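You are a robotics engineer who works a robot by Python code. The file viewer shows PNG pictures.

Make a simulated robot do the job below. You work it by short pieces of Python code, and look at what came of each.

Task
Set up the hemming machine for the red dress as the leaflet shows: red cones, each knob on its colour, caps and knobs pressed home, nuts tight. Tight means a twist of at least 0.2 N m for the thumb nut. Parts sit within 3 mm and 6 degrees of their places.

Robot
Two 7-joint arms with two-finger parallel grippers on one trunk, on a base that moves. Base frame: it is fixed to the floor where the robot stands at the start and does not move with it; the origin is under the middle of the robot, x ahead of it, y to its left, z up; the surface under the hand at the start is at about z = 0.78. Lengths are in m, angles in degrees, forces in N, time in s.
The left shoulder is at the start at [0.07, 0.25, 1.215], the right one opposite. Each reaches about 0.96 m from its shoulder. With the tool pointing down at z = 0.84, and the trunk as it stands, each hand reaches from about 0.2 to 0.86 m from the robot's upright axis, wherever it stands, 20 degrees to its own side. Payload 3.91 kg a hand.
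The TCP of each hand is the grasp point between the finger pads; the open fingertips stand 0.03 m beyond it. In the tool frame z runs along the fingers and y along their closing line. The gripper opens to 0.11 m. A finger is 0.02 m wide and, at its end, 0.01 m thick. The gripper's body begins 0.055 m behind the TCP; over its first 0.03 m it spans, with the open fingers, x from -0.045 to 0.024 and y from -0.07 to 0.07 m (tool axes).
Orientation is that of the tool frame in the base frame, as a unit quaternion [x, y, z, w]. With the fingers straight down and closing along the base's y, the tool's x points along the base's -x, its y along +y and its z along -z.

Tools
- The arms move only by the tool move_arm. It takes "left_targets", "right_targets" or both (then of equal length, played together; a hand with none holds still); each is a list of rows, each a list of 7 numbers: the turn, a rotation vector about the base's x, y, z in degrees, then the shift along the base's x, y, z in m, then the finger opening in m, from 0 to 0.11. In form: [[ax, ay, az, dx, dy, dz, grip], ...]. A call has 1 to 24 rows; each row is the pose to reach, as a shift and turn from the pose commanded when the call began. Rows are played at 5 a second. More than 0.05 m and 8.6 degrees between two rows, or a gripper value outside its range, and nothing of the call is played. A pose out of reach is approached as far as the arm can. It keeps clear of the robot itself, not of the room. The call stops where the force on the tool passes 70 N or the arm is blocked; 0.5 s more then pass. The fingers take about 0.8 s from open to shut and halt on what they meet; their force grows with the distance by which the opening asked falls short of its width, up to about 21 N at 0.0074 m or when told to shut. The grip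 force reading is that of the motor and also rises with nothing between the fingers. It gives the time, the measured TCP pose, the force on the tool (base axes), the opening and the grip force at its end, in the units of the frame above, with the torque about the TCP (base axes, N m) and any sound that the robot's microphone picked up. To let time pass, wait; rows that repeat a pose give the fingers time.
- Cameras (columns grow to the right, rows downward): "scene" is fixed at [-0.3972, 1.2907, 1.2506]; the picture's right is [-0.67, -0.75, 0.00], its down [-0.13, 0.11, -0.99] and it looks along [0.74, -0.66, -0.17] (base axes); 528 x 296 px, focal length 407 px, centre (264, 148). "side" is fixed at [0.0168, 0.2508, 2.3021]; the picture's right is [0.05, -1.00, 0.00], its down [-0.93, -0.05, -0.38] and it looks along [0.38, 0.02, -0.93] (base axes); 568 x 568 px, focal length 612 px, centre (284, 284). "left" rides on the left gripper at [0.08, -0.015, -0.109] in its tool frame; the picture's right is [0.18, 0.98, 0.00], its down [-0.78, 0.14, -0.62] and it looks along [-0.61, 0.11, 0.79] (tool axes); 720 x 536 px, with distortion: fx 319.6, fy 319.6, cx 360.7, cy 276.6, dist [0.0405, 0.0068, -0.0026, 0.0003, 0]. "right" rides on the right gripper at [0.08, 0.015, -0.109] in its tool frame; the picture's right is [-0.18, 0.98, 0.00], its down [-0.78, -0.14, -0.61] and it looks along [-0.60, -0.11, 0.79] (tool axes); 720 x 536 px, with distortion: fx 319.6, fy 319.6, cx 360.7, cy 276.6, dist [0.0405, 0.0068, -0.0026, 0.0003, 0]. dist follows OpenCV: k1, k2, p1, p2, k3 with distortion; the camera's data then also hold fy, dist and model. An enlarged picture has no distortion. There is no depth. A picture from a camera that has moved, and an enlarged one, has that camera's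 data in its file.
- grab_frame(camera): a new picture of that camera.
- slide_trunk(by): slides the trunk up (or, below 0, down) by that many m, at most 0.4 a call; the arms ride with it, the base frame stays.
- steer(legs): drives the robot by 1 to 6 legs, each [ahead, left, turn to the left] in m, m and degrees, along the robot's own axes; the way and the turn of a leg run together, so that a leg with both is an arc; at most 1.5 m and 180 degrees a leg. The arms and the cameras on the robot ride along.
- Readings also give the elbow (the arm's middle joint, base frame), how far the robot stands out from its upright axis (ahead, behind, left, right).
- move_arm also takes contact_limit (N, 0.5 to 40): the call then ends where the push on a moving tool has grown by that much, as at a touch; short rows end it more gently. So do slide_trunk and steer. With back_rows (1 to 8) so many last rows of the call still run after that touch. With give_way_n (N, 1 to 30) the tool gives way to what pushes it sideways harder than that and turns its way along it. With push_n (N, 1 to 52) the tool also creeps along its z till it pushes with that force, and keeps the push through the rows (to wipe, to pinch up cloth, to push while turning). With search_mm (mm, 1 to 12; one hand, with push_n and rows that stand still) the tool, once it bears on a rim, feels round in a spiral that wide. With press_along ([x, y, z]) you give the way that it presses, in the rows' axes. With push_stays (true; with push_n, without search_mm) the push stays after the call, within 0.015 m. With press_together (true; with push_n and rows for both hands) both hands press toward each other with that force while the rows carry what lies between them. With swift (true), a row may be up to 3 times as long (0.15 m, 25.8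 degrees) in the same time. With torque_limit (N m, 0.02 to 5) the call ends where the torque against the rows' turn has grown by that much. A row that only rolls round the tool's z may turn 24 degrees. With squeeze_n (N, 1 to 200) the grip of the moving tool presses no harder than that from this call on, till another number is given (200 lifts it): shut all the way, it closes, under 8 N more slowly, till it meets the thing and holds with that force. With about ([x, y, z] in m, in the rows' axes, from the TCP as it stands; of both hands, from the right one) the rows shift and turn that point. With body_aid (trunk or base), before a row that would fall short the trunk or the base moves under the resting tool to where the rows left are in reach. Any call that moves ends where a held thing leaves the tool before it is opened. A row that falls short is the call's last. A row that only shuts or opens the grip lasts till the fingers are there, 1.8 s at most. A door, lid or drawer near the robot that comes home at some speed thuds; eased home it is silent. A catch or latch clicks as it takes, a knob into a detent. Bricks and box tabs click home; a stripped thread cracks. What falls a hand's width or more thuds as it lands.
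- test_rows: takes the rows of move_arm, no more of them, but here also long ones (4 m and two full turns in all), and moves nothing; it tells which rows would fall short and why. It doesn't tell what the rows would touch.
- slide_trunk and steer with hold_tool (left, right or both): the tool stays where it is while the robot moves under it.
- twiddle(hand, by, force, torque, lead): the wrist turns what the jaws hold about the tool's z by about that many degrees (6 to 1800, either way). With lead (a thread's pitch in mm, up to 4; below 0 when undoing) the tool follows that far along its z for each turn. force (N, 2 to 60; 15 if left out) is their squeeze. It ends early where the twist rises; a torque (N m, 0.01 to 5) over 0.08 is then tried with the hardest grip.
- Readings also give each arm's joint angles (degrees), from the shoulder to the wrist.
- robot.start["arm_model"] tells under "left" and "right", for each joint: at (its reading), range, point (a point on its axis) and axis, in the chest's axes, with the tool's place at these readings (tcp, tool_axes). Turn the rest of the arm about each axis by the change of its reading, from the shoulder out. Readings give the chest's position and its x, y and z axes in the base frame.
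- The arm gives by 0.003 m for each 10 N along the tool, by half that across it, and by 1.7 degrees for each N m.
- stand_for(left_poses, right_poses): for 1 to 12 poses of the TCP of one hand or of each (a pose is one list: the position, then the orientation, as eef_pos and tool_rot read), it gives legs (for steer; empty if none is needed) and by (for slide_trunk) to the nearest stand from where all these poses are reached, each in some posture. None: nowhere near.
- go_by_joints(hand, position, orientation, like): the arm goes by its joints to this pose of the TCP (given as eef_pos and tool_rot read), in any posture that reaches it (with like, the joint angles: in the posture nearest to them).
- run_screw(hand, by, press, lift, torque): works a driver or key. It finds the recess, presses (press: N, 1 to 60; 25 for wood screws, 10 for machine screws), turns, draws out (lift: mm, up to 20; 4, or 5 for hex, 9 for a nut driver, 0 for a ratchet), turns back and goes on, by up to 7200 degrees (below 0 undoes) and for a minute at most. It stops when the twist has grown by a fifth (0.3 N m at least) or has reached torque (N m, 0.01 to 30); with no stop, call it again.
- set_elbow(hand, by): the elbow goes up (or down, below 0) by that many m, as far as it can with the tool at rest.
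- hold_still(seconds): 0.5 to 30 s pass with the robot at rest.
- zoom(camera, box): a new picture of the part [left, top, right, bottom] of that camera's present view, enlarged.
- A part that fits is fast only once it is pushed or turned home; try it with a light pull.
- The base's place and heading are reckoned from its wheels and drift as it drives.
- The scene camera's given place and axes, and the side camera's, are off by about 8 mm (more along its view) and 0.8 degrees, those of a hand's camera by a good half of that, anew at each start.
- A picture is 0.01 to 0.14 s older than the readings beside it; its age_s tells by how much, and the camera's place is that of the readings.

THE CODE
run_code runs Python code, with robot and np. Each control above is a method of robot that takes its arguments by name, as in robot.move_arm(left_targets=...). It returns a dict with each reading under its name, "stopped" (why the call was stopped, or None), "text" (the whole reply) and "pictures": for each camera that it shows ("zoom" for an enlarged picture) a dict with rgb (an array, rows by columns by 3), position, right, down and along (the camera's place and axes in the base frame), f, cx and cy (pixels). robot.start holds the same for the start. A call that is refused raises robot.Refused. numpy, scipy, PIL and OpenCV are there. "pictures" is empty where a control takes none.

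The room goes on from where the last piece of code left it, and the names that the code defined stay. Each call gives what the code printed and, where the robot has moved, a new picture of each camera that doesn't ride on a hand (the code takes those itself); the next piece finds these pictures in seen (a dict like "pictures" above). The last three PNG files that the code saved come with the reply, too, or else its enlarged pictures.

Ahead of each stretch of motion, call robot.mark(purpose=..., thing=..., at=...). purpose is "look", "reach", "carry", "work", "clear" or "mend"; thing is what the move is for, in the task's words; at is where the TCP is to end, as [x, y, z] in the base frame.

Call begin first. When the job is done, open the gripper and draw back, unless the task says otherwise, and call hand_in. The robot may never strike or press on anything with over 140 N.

Request:
begin()

```text
The code runs in /workdir/runs/start0.
t: 0.0
left_eef_pos: [0.5539, 0.4472, 1.1905]
left_tool_rot: [0.0, 1.0, -0.001, 0.0]
left_ft_force: [-0.7, -0.1, 0.8]
left_moment: [-0.03, 0.04, 0.0]
left_finger_gap: 0.1101
left_grip_force: 0.1
left_joint angles: [90.3, 65.1, -64.7, 96.2, 93.0, -115.3, 31.9]
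left_elbow: [0.2555, 0.6034, 1.2264]
right_eef_pos: [0.5795, -0.0881, 1.238]
right_tool_rot: [0.001, 1.0, -0.001, 0.0]
right_ft_force: [-0.6, -0.1, 0.3]
right_moment: [0.0, 0.0, 0.02]
right_finger_gap: 0.1098
right_grip_force: 0.1
right_joint angles: [97.2, 23.9, -67.4, 90.4, -82.7, 115.2, -110.6]
right_elbow: [0.4408, -0.3959, 1.2705]
trunk travel left (down, up): [-0.65, 0.29]
robot x, y, heading: [0.0002, 0.0017, -0.1]
stands out: [0.632, 0.29, 0.685, 0.476]
chest position: [0.006, 0.0014, 1.2145]
chest axes: [[1.0, 0.0, -0.004], [0.0, 1.0, -0.0012], [0.004, 0.0012, 1.0]]
at 0 s; pictures: scene, side
```

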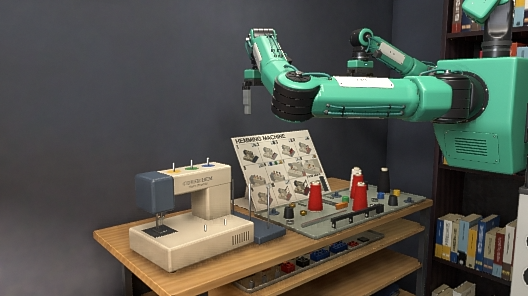

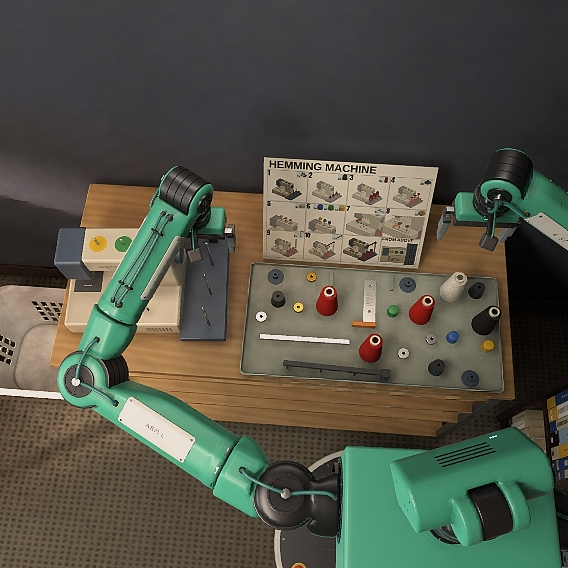

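```python
from PIL import Image
import cv2, json
def save(p,name):
    Image.fromarray(p['rgb']).save(name)
def Z(cam,box,name):
    r=robot.zoom(camera=cam,box=box)
    p=r['pictures']['zoom']; save(p,name); return p
p=Z('side',[255,150,445,275],'a.png'); print(p['rgb'].shape, {k:v for k,v in p.items() if k!='rgb'})
p=Z('side',[235,255,515,400],'b.png')
p=Z('scene',[110,120,440,290],'c.png')
print(robot.start.keys())
print(robot.start['arm_model'])
```

```text
(568, 568, 3) {'position': array([0.0168, 0.2508, 2.3021]), 'right': array([ 0.0524, -0.9986,  0.    ]), 'down': array([-0.925 , -0.0486, -0.377 ]), 'along': array([ 0.3764,  0.0198, -0.9262]), 'f': 1828.6, 'cx': 86.7, 'cy': 497.7, 'age_s': 0.102}
dict_keys(['stopped', 'text', 't', 'left_eef_pos', 'left_tool_rot', 'left_ft_force', 'left_moment', 'left_finger_gap', 'left_grip_force', 'left_joint angles', 'left_elbow', 'right_eef_pos', 'right_tool_rot', 'right_ft_force', 'right_moment', 'right_finger_gap', 'right_grip_force', 'right_joint angles', 'right_elbow', 'trunk travel left (down, up)', 'robot x, y, heading', 'stands out', 'chest position', 'chest axes', 'pictures', 'arm_model'])
{'left': {'at': [90.34, 65.07, -64.75, 96.23, 93.04, -115.25, 31.9], 'range': [[-66.0, 170.0], [-23.0, 147.0], [-147.0, 147.0], [2.0, 144.0], [-164.0, 164.0], [-115.0, 115.0], [-172.0, 172.0]], 'point': [[0.0651, 0.1729, 0.0008], [0.0651, 0.2485, 0.0009], [0.1157, 0.3573, 0.0015], [0.25, 0.6036, 0.0117], [0.3508, 0.5642, 0.0638], [0.5434, 0.444, 0.1723], [0.5437, 0.4441, 0.1173]], 'axis': [[0.0, -1.0, -0.0012], [-0.01, -0.0012, 0.9999], [-0.4215, -0.9068, -0.0053], [0.3959, -0.1787, -0.9008], [-0.7653, 0.4779, -0.4311], [-0.5278, -0.8494, -0.0046], [-0.0067, -0.0013, 1.0]], 'slides': [False, False, False, False, False, False, False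], 'tcp': [0.5446, 0.4442, -0.0177], 'tool_axes': [[-1.0, -0.0008, -0.0067], [-0.0008, 1.0, 0.0013], [0.0067, 0.0013, -1.0]]}, 'right': {'at': [97.16, 23.94, -67.37, 90.43, -82.74, 115.24, -110.59], 'range': [[-66.0, 170.0], [-23.0, 147.0], [-147.0, 147.0], [2.0, 144.0], [-164.0, 164.0], [-115.0, 115.0], [-172.0, 172.0]], 'point': [[0.0651, -0.1759, 0.0004], [0.0651, -0.2515, 0.0003], [0.1739, -0.3002, 0.0143], [0.4341, -0.397, 0.0557], [0.4896, -0.3048, 0.109], [0.5689, -0.0919, 0.2172], [0.5693, -0.0918, 0.1622]], 'axis': [[0.0, -1.0, -0.0012], [0.1286, 0.0012, -0.9917], [0.9064, -0.4059, 0.1171], [-0.2736, -0.3528, 0.8948], [0.3151, 0.8461, 0.4299], [-0.9361, 0.3517, -0.0062], [0.0071, 0.0014, -1.0]], 'slides': [False, False, False, False, False, False, False], 'tcp': [0.5702, -0.0917, 0.0272], 'tool_axes': [[-1.0, 0.0, -0.0071], [0.0, 1.0, 0.0014], [0.0071, 0.0014, -1.0]]}}
at 0 s; pictures: a.png, b.png, c.png
```

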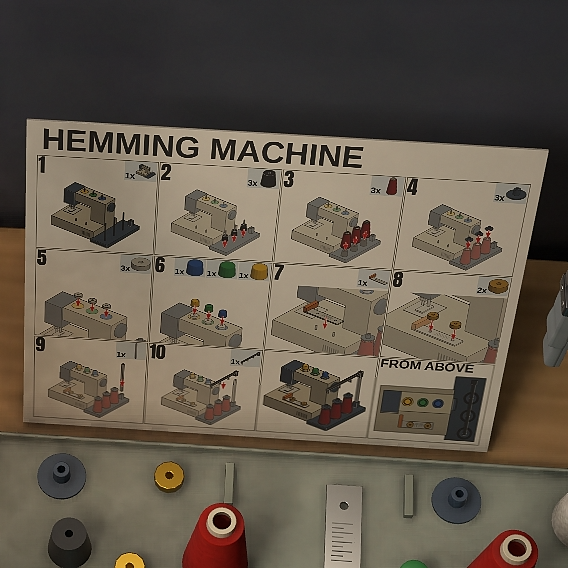

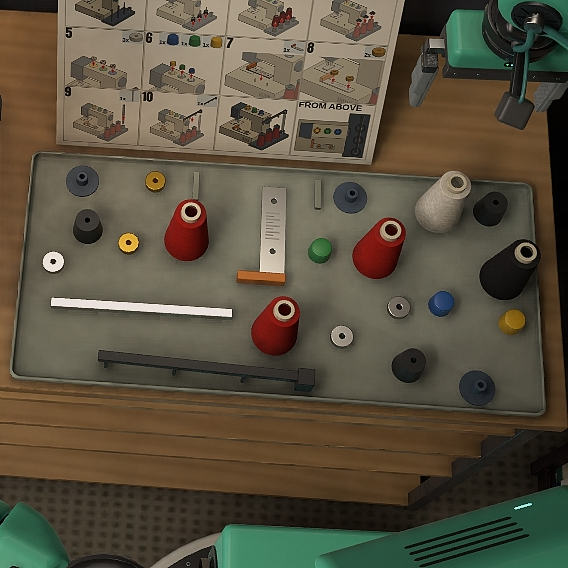

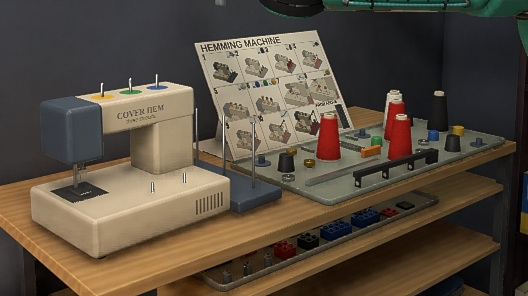

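```python
def tile(imgs,cols,name):
    h=max(i.shape[0] for i in imgs); w=max(i.shape[1] for i in imgs)
    rows=(len(imgs)+cols-1)//cols
    T=np.zeros((rows*h,cols*w,3),np.uint8)
    for k,i in enumerate(imgs):
        T[(k//cols)*h:(k//cols)*h+i.shape[0],(k%cols)*w:(k%cols)*w+i.shape[1]]=i
    Image.fromarray(T).save(name)
def zz(cam,box):
    return robot.zoom(camera=cam,box=box)['pictures']['zoom']
def zc(cam,u,v,s): return zz(cam,[u-s/2,v-s/2,u+s/2,v+s/2])
cen=[(100,208),(220,212),(340,217),(463,224),(97,295),(212,300),(328,305),(445,312),(92,385),(205,388),(317,393),(430,400)]
ims=[]
for (a,b) in cen:
    u=255+a/2.99; v=117.5+b/2.99
    ims.append(zc('side',u,v,50)['rgb'])
tile(ims[:4],2,'a.png');tile(ims[4:8],2,'b.png');tile(ims[8:],2,'c.png')
```

```text
at 0 s; pictures: a.png, b.png, c.png
```

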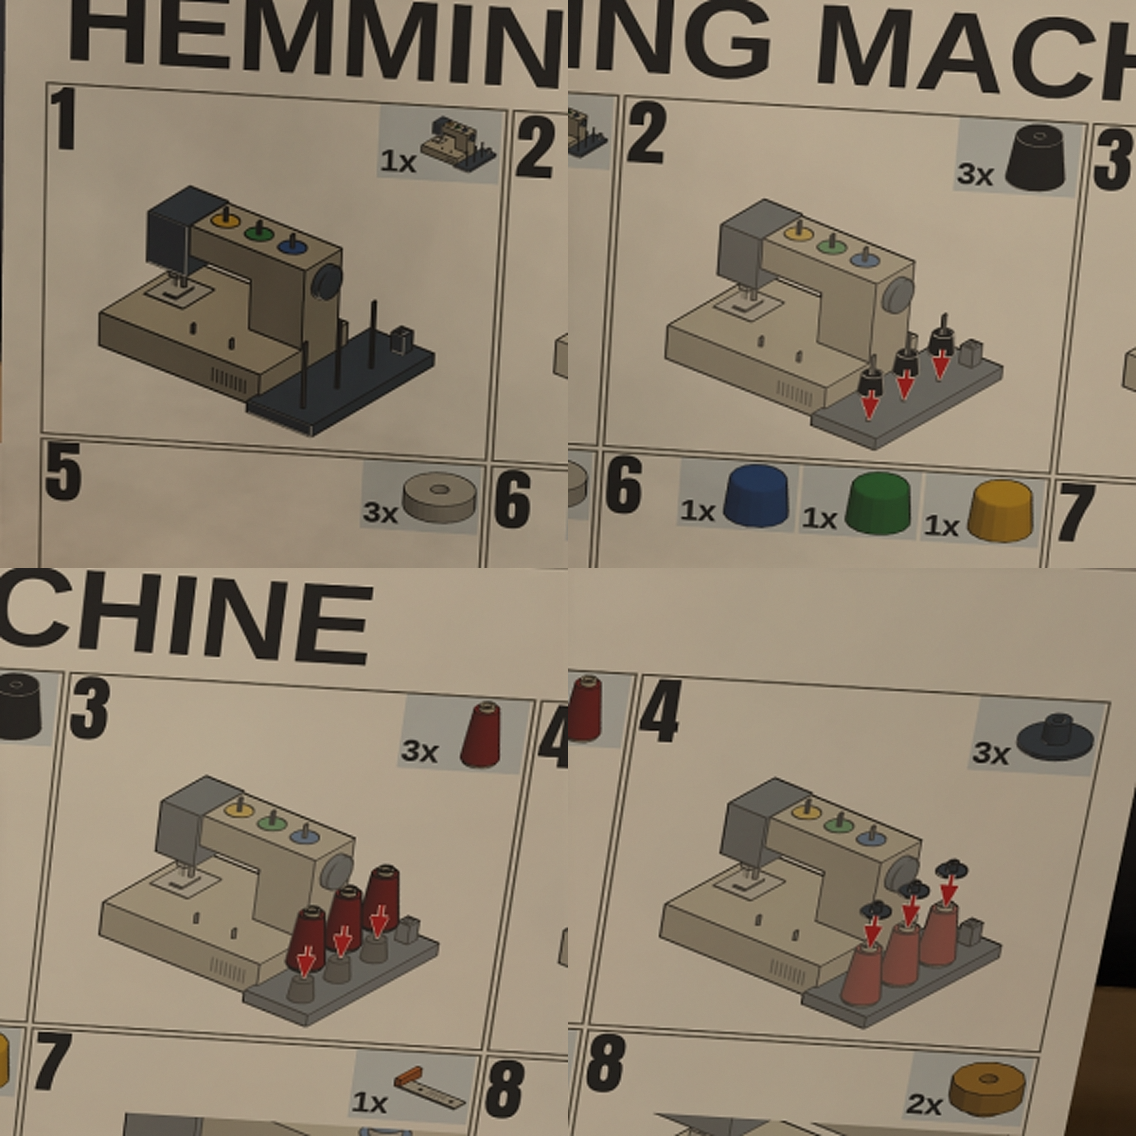

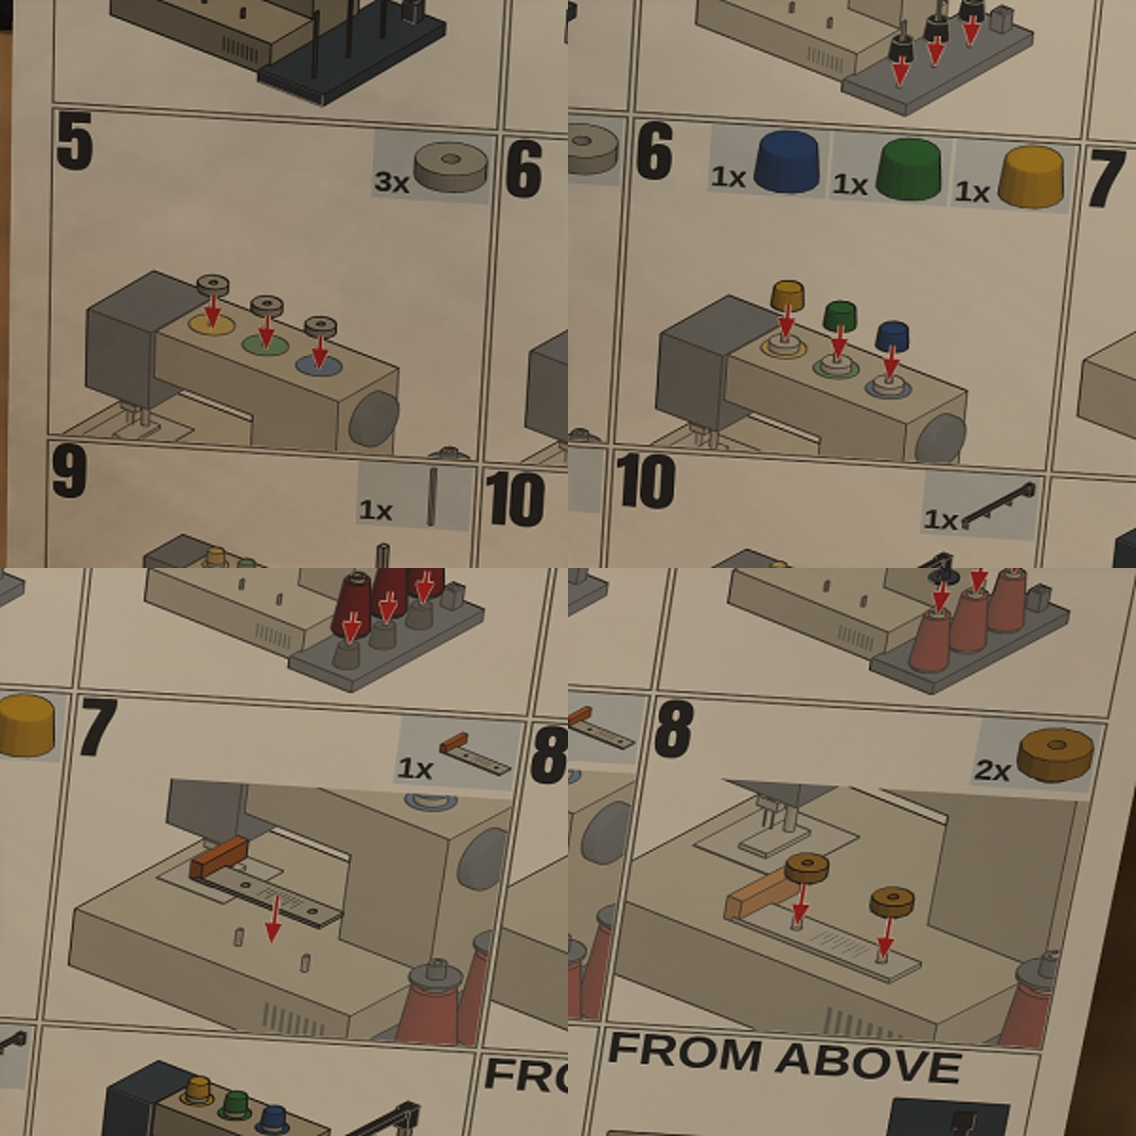

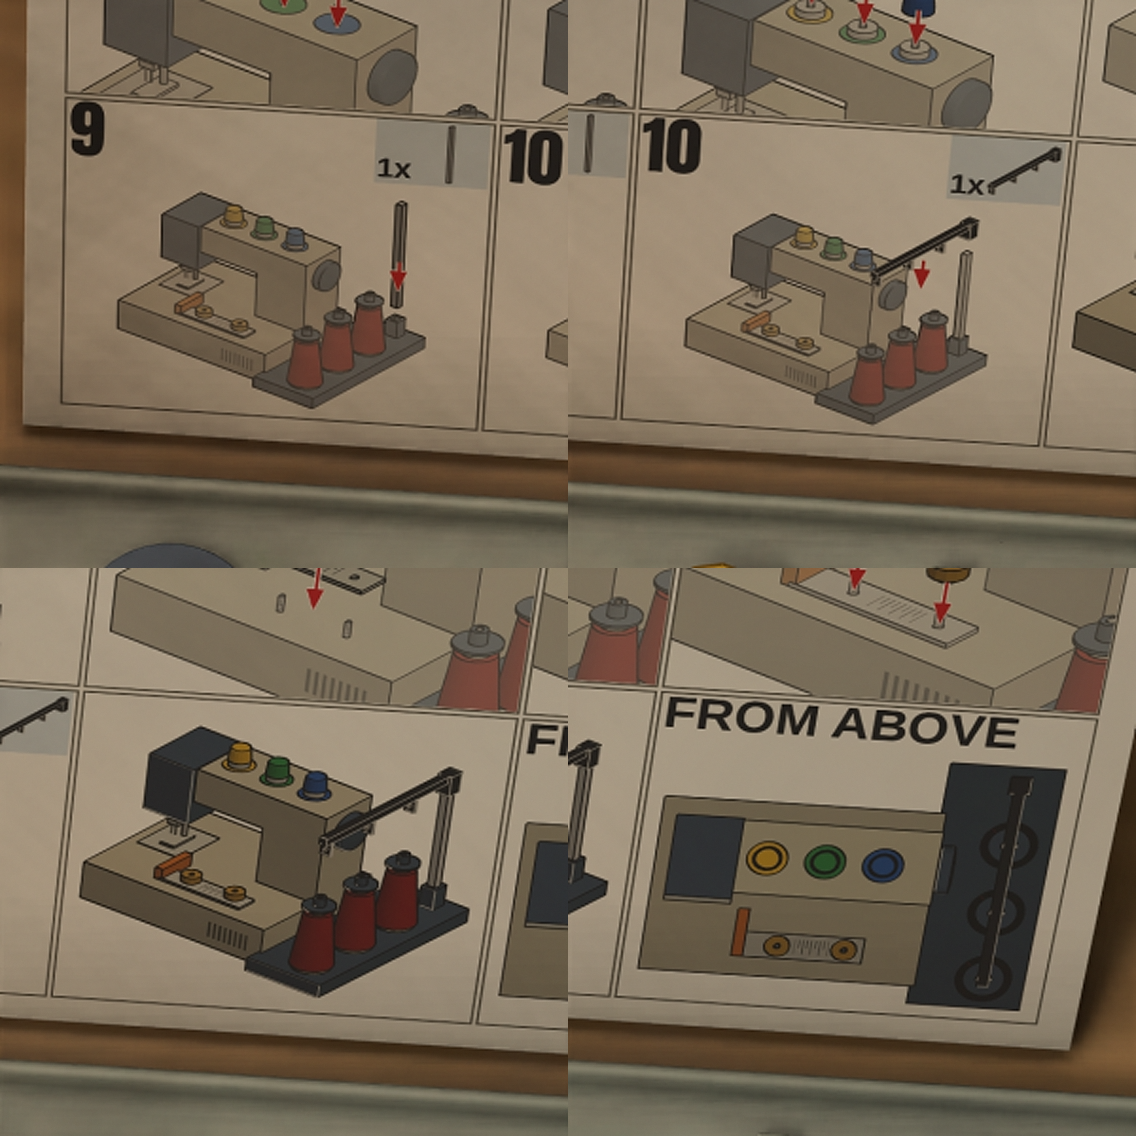

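```python
S0={}
ims=[]
for k,(u,v) in enumerate([(290,305),(380,305),(465,310),(290,360),(380,360),(465,365)]):
    S0[k]=zc('side',u,v,95); ims.append(S0[k]['rgb'])
tile(ims,3,'a.png')
ims=[]
for k,(u,v) in enumerate([(110,265),(205,260),(110,310),(205,310)]):
    S0[10+k]=zc('side',u,v,95); ims.append(S0[10+k]['rgb'])
tile(ims,2,'b.png')
ims=[]
for k,(u,v) in enumerate([(180,185),(250,190),(180,235),(260,225),(330,215),(380,195)]):
    S0[20+k]=zz('scene',[u-44,v-25,u+44,v+25]); ims.append(S0[20+k]['rgb'])
tile(ims,2,'c.png')
```

```text
at 0 s; pictures: a.png, b.png, c.png
```

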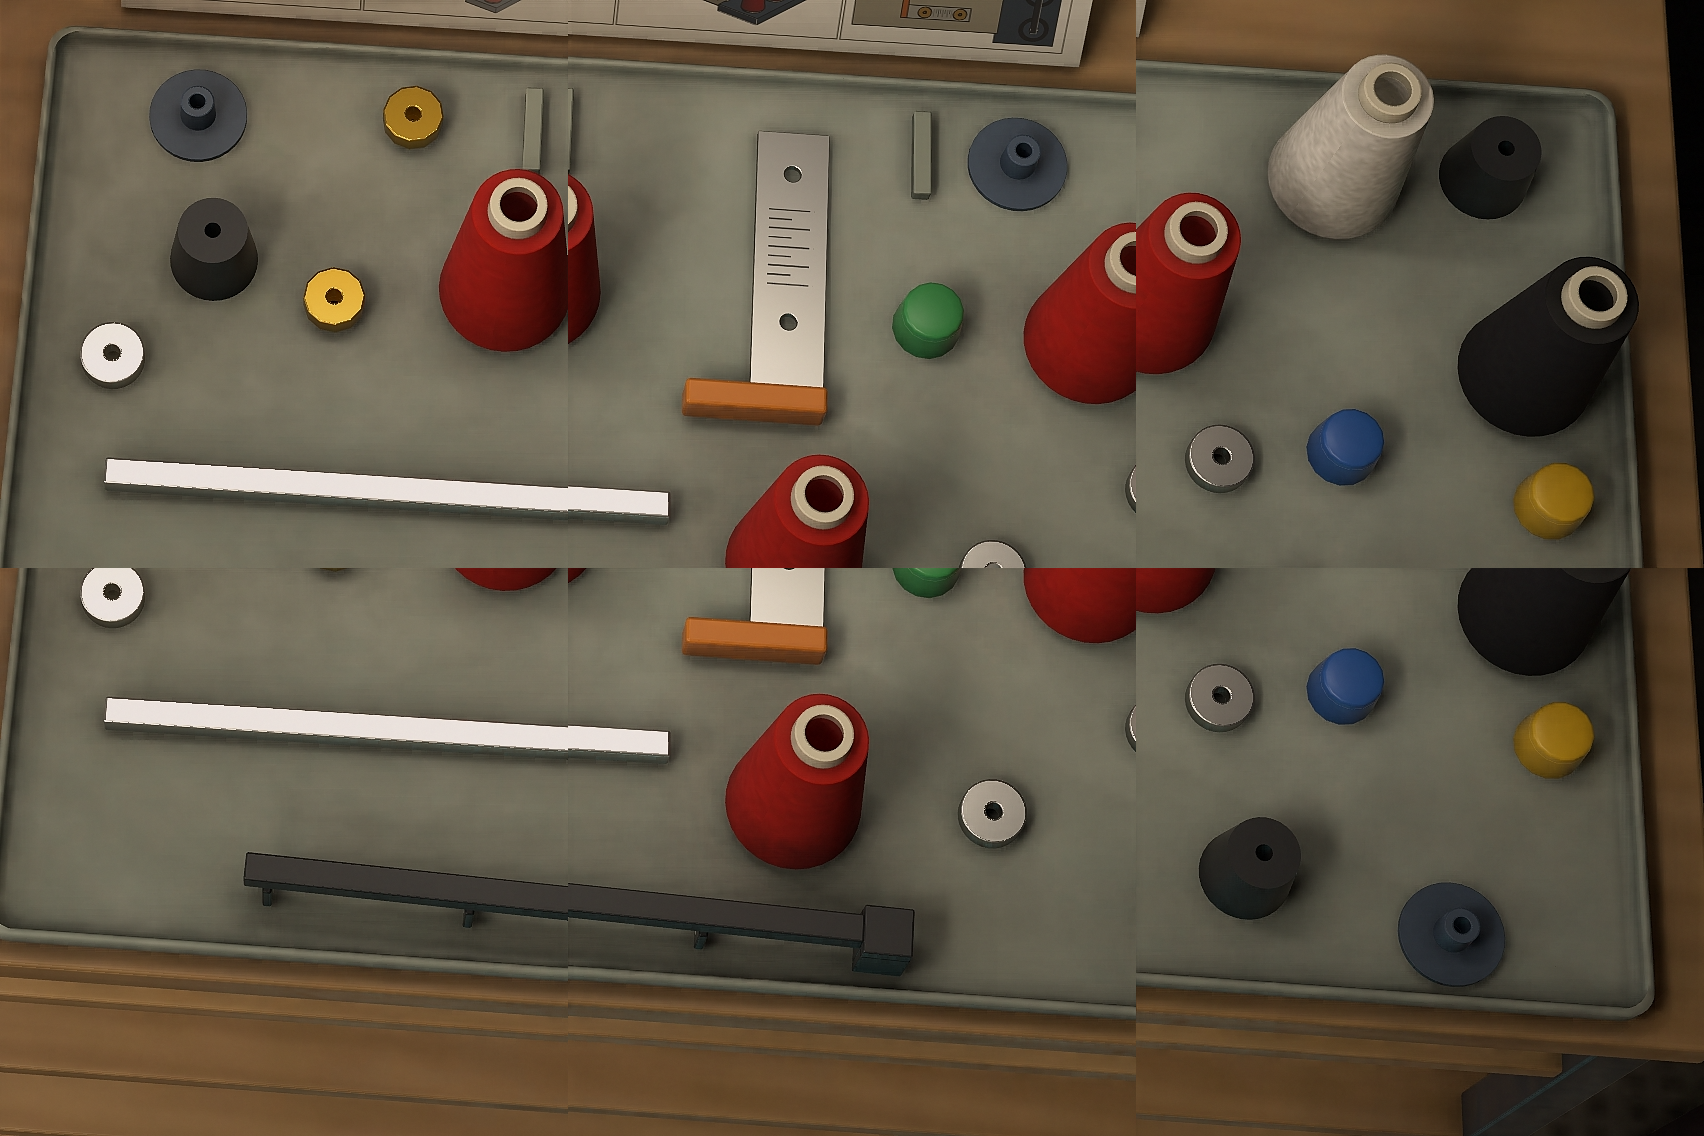

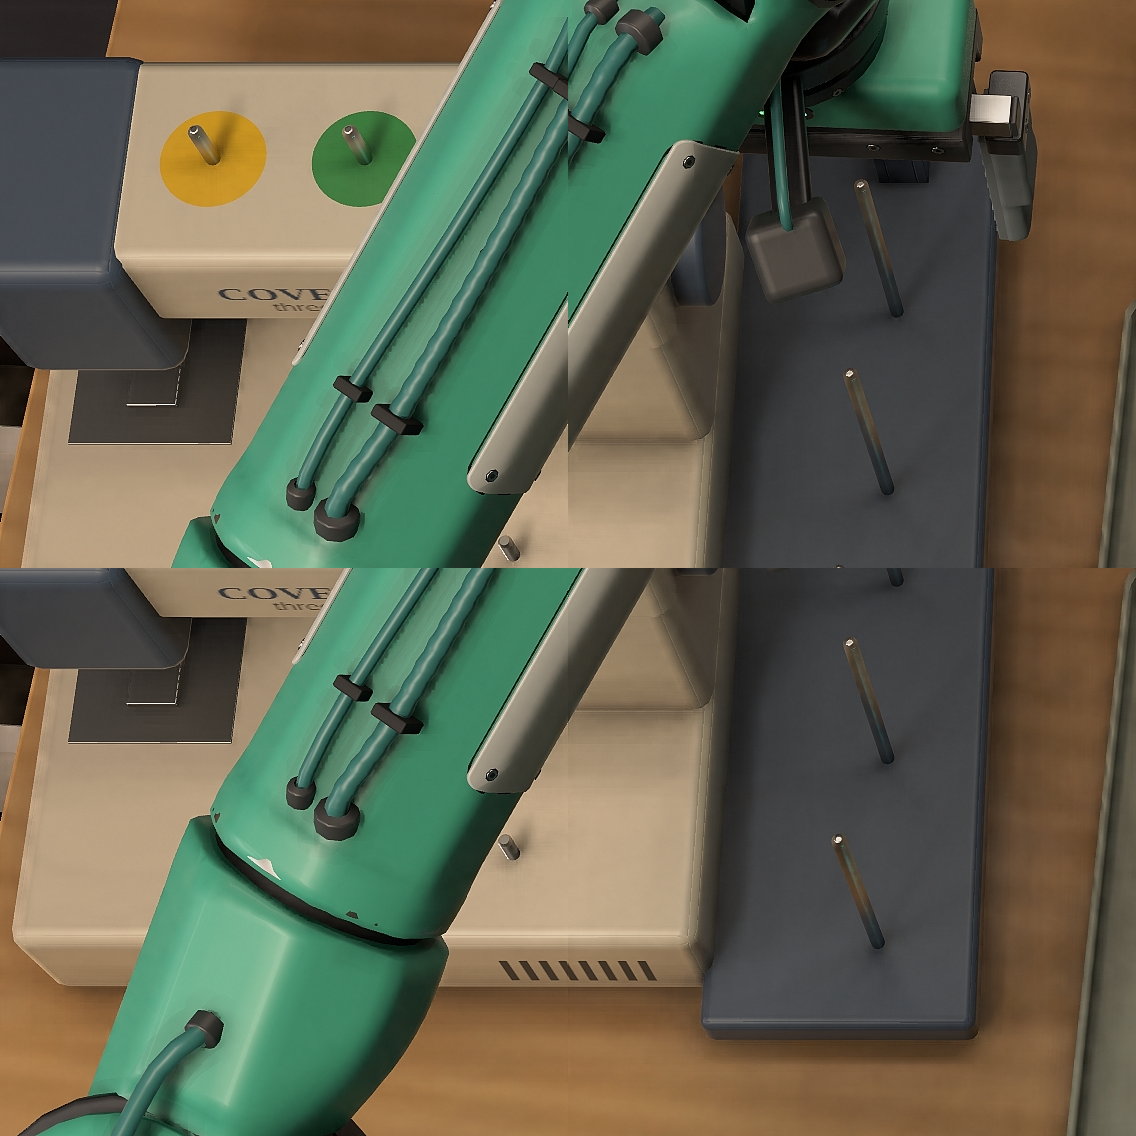

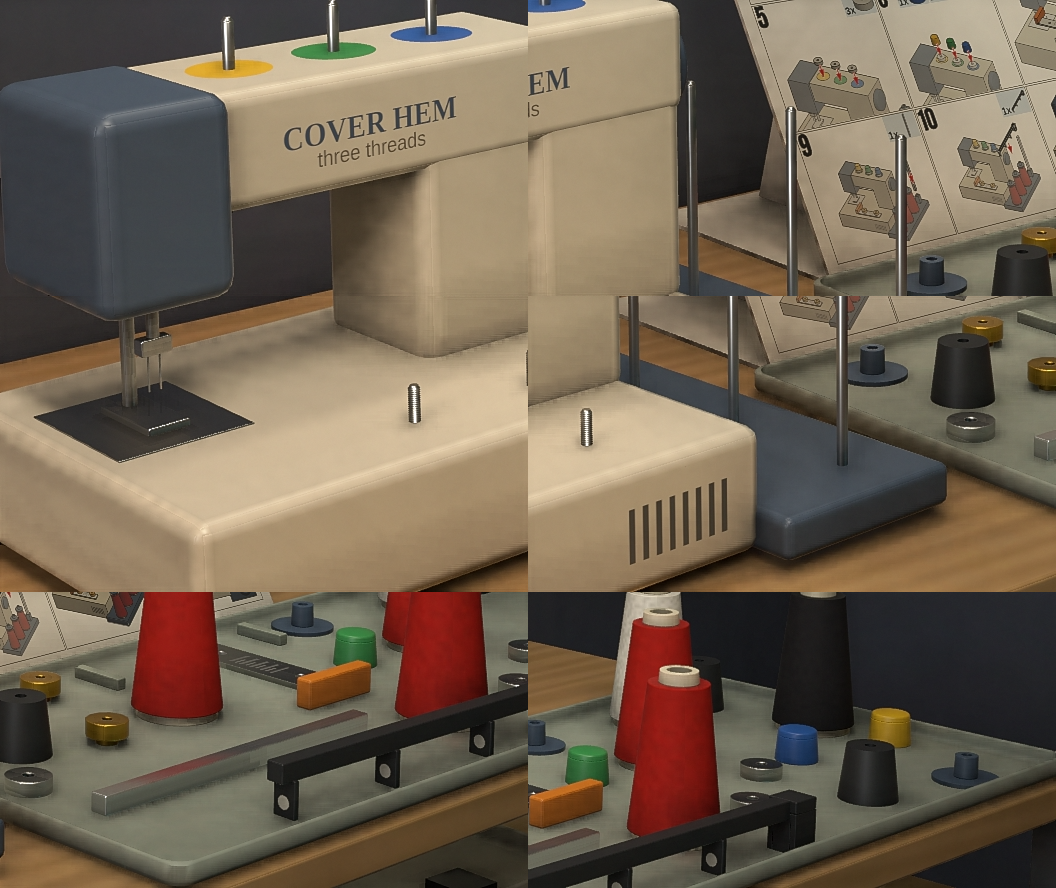

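```python
def G(cam):
    return robot.grab_frame(camera=cam)['pictures'][cam]
L0=G('left');R0=G('right')
save(L0,'a.png');save(R0,'b.png')
print({k:v for k,v in L0.items() if k!='rgb'})
print({k:v for k,v in R0.items() if k!='rgb'})
print(robot.start['text'])
```

```text
{'position': array([0.4755, 0.4323, 1.3017]), 'right': array([-1.793e-01,  9.838e-01,  7.000e-04]), 'down': array([0.7762, 0.1411, 0.6146]), 'along': array([ 0.6045,  0.1107, -0.7889]), 'f': 319.6, 'cx': 360.7, 'cy': 276.6, 'fy': 319.6, 'dist': array([ 0.0405,  0.0068, -0.0026,  0.0003,  0.    ]), 'model': 'radial', 'age_s': 0.12}
{'position': array([ 0.4989, -0.0749,  1.3448]), 'right': array([ 0.1795,  0.9838, -0.001 ]), 'down': array([ 0.7752, -0.1408,  0.6158]), 'along': array([ 0.6057, -0.1113, -0.7879]), 'f': 319.6, 'cx': 360.7, 'cy': 276.6, 'fy': 319.6, 'dist': array([ 0.0405,  0.0068, -0.0026,  0.0003,  0.    ]), 'model': 'radial', 'age_s': 0.114}
t: 0.0
left_eef_pos: [0.5539, 0.4472, 1.1905]
left_tool_rot: [0.0, 1.0, -0.001, 0.0]
left_ft_force: [-0.7, -0.1, 0.8]
left_moment: [-0.03, 0.04, 0.0]
left_finger_gap: 0.1101
left_grip_force: 0.1
left_joint angles: [90.3, 65.1, -64.7, 96.2, 93.0, -115.3, 31.9]
left_elbow: [0.2555, 0.6034, 1.2264]
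right_eef_pos: [0.5795, -0.0881, 1.238]
right_tool_rot: [0.001, 1.0, -0.001, 0.0]
right_ft_force: [-0.6, -0.1, 0.3]
right_moment: [0.0, 0.0, 0.02]
right_finger_gap: 0.1098
right_grip_force: 0.1
right_joint angles: [97.2, 23.9, -67.4, 90.4, -82.7, 115.2, -110.6]
right_elbow: [0.4408, -0.3959, 1.2705]
trunk travel left (down, up): [-0.65, 0.29]
robot x, y, heading: [0.0002, 0.0017, -0.1]
stands out: [0.632, 0.29, 0.685, 0.476]
chest position: [0.006, 0.0014, 1.2145]
chest axes: [[1.0, 0.0, -0.004], [0.0, 1.0, -0.0012], [0.004, 0.0012, 1.0]]
at 0 s; pictures: a.png, b.png
```

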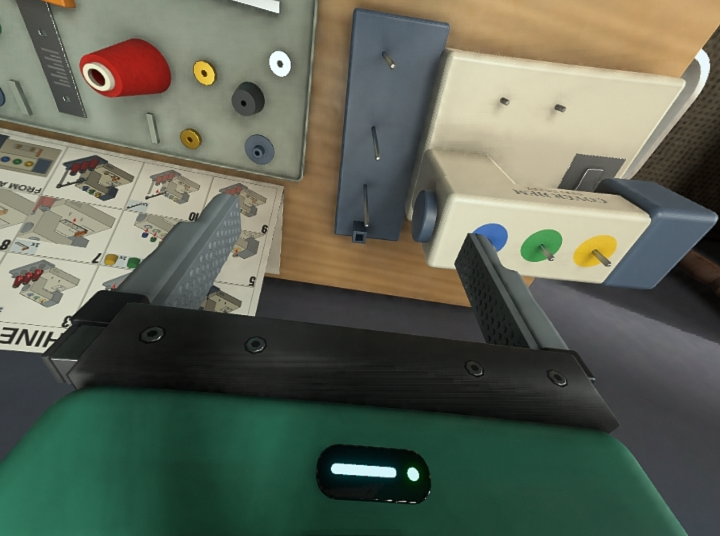

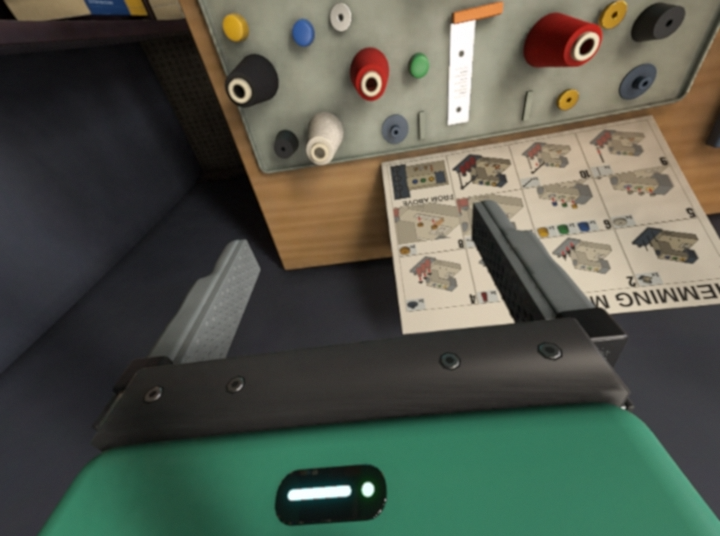

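```python
from scipy.spatial.transform import Rotation as Rot
from scipy.optimize import least_squares
np.set_printoptions(precision=4,suppress=True,linewidth=160)
def camR(p):
    M=np.array([p['right'],p['down'],p['along']]).T
    U,_,Vt=np.linalg.svd(M); return U@Vt
def norm_uv(p,uv):
    uv=np.atleast_2d(np.array(uv,float))
    if 'dist' in p and p['dist'] is not None:
        K=np.array([[p['f'],0,p['cx']],[0,p.get('fy',p['f']),p['cy']],[0,0,1]])
        return cv2.undistortPoints(uv.reshape(-1,1,2),K,np.array(p['dist'],float)).reshape(-1,2)
    return (uv-[p['cx'],p['cy']])/p['f']
def ray(p,uv):
    n=norm_uv(p,uv)[0]; d=camR(p)@np.array([n[0],n[1],1.]); return np.array(p['position']),d/np.linalg.norm(d)
def proj(p,X):
    X=np.atleast_2d(np.array(X,float)); c=(X-p['position'])@camR(p)
    x=c[:,0]/c[:,2]; y=c[:,1]/c[:,2]
    if 'dist' in p and p['dist'] is not None:
        k1,k2,p1,p2,k3=p['dist']; r2=x*x+y*y; f=1+k1*r2+k2*r2*r2+k3*r2**3
        x,y=x*f+2*p1*x*y+p2*(r2+2*x*x), y*f+p1*(r2+2*y*y)+2*p2*x*y
    return np.stack([x*p['f']+p['cx'],y*p.get('fy',p['f'])+p['cy']],1)
def onz(p,uv,z):
    o,d=ray(p,uv); return o+d*(z-o[2])/d[2]
def tri(obs):
    A=np.zeros((3,3));b=np.zeros(3);rs=[ray(p,uv) for p,uv in obs]
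    for o,d in rs:
        M=np.eye(3)-np.outer(d,d);A+=M;b+=M@o
    X=np.linalg.solve(A,b)
    return X,[round(float(np.linalg.norm(np.cross(X-o,d)))*1000,1) for o,d in rs]
def sd(x,y): # coords in the 3x2 side mosaic
    k=int(x//568)+3*int(y//568); return (S0[k],(x%568,y%568))
def sm(x,y):
    k=10+int(x//568)+2*int(y//568); return (S0[k],(x%568,y%568))
def sc(x,y):
    k=20+int(x//528)+2*int(y//296); return (S0[k],(x%528,y%296))
rough={
'capA':[sd(197,101),(L0,(259,154)),(R0,(646,83)),sc(872,346)],
'holA':[sd(212,230),(L0,(245,100)),(R0,(668,22)),sc(963,340)],
'discA':[sd(112,352),(L0,(280,64)),sc(970,420)],
'nutA':[sd(413,113),(L0,(190,140)),(R0,(569,99)),sc(983,322)],
'nutB':[sd(334,296),(L0,(204,73)),(R0,(615,15)),sc(107,720)],
'coneA':[sd(518,203),(L0,(95,77)),(R0,(587,44))],
'coneB':[sd(1197,228),(R0,(371,84)),sc(662,616)],
'coneC':[sd(823,493),sc(678,673)],
'capB':[sd(1023,150),(R0,(395,131)),sc(303,604)],
'capC':[sd(1461,926),sc(966,754)],
'holB':[sd(1506,148),(R0,(283,149))],
'holC':[sd(1264,852),sc(869,745)],
'discB':[sd(1221,455),(R0,(339,17)),sc(762,764)],
'kG':[sd(932,305),(R0,(418,67)),sc(587,751)],
'kB':[sd(1352,432),(R0,(301,34)),sc(797,731)],
'kY':[sd(1561,487),(R0,(233,28)),sc(891,714)],
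'g1':[sd(792,174),(L0,(65,100)),(R0,(459,110))],
'g2':[sd(788,322),(L0,(44,33)),(R0,(461,54))],
'pin1':[sm(838,840),(L0,(393,66)),sc(901,137)],
'pin2':[sm(850,373),(L0,(378,158)),sc(791,109)],
'pin3':[sm(861,185),(L0,(366,225)),sc(691,83)],
'pY':[sm(194,131),(L0,(608,263)),sc(227,19)],
'pG':[sm(348,131),(L0,(551,258))],
'st1':[(L0,(563,110)),sc(414,386)],
'st2':[sm(505,541),(L0,(507,103)),sc(586,411)],
}
P={}
for k,v in rough.items():
    X,e=tri(v); P[k]=X; print(k,X,e)
```

```text
capA [0.6555 0.3093 0.7853] [4.4, 6.5, 8.5, 9.1]
holA [0.5851 0.2978 0.8031] [5.8, 5.2, 7.3, 7.8]
discA [0.5418 0.3349 0.7673] [4.9, 3.2, 2.6]
nutA [0.6555 0.2105 0.7814] [4.9, 9.2, 9.0, 10.3]
nutB [0.5659 0.2427 0.7821] [4.9, 8.3, 9.2, 9.8]
coneA [0.5734 0.1675 0.8951] [1.5, 2.9, 4.1]
coneB [ 0.5654 -0.0784  0.8648] [9.0, 5.4, 7.0]
coneC [0.4611 0.0488 0.8644] [4.6, 4.6]
capB [ 0.6492 -0.0494  0.776 ] [8.9, 5.4, 6.7]
capC [ 0.4029 -0.2087  0.7731] [5.0, 5.0]
holB [ 0.6187 -0.2124  0.8633] [0.9, 0.9]
holC [ 0.4259 -0.122   0.7915] [4.9, 4.9]
discB [ 0.4969 -0.1077  0.7677] [9.6, 5.7, 5.3]
kG [ 0.5702 -0.0066  0.7812] [9.6, 5.6, 6.2]
kB [ 0.5056 -0.1627  0.7788] [10.6, 6.2, 5.7]
kY [ 0.4849 -0.252   0.7787] [11.1, 6.5, 5.6]
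g1 [0.6343 0.0544 0.7943] [0.2, 3.9, 3.7]
g2 [0.5649 0.0561 0.7902] [0.7, 2.7, 3.3]
pin1 [0.5046 0.4707 0.9158] [3.4, 0.8, 2.7]
pin2 [0.5924 0.4744 0.9146] [3.2, 1.1, 4.2]
pin3 [0.6798 0.4775 0.9142] [3.5, 3.2, 5.4]
pY [0.6282 0.7265 1.0136] [1.5, 4.2, 5.1]
pG [0.6303 0.6641 1.0208] [0.6, 0.6]
st1 [0.5168 0.6961 0.848 ] [2.1, 2.1]
st2 [0.5222 0.6244 0.8468] [2.4, 2.0, 2.8]
at 0 s; pictures: none, as the robot has not moved
```

```python
def zh(cam,u,v,w=160):
    h=w*536/720
    u=min(max(u,w/2),720-w/2); v=min(max(v,h/2),536-h/2)
    return zz(cam,[u-w/2,v-h/2,u+w/2,v+h/2])
ZL={}
for k,(u,v) in enumerate([(240,105),(90,70),(380,100),(370,195),(540,110),(560,245)]):
    ZL[k]=zh('left',u,v,180)
tile([ZL[k]['rgb'] for k in range(4)],2,'a.png')
tile([ZL[k]['rgb'] for k in range(4,6)],2,'b.png')
ZR={}
for k,(u,v) in enumerate([(285,60),(420,70),(610,60),(320,130)]):
    ZR[k]=zh('right',u,v,180)
tile([ZR[k]['rgb'] for k in range(4)],2,'c.png')
print({k:v for k,v in ZL[0].items() if k!='rgb'})
```

```text
{'position': array([0.4755, 0.4323, 1.3017]), 'right': array([-0.1793,  0.9838,  0.0007]), 'down': array([0.7762, 0.1411, 0.6146]), 'along': array([ 0.6045,  0.1107, -0.7889]), 'f': 1308.5, 'cx': 842.5, 'cy': 952.7, 'age_s': 0.12}
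at 0 s; pictures: a.png, b.png, c.png
```

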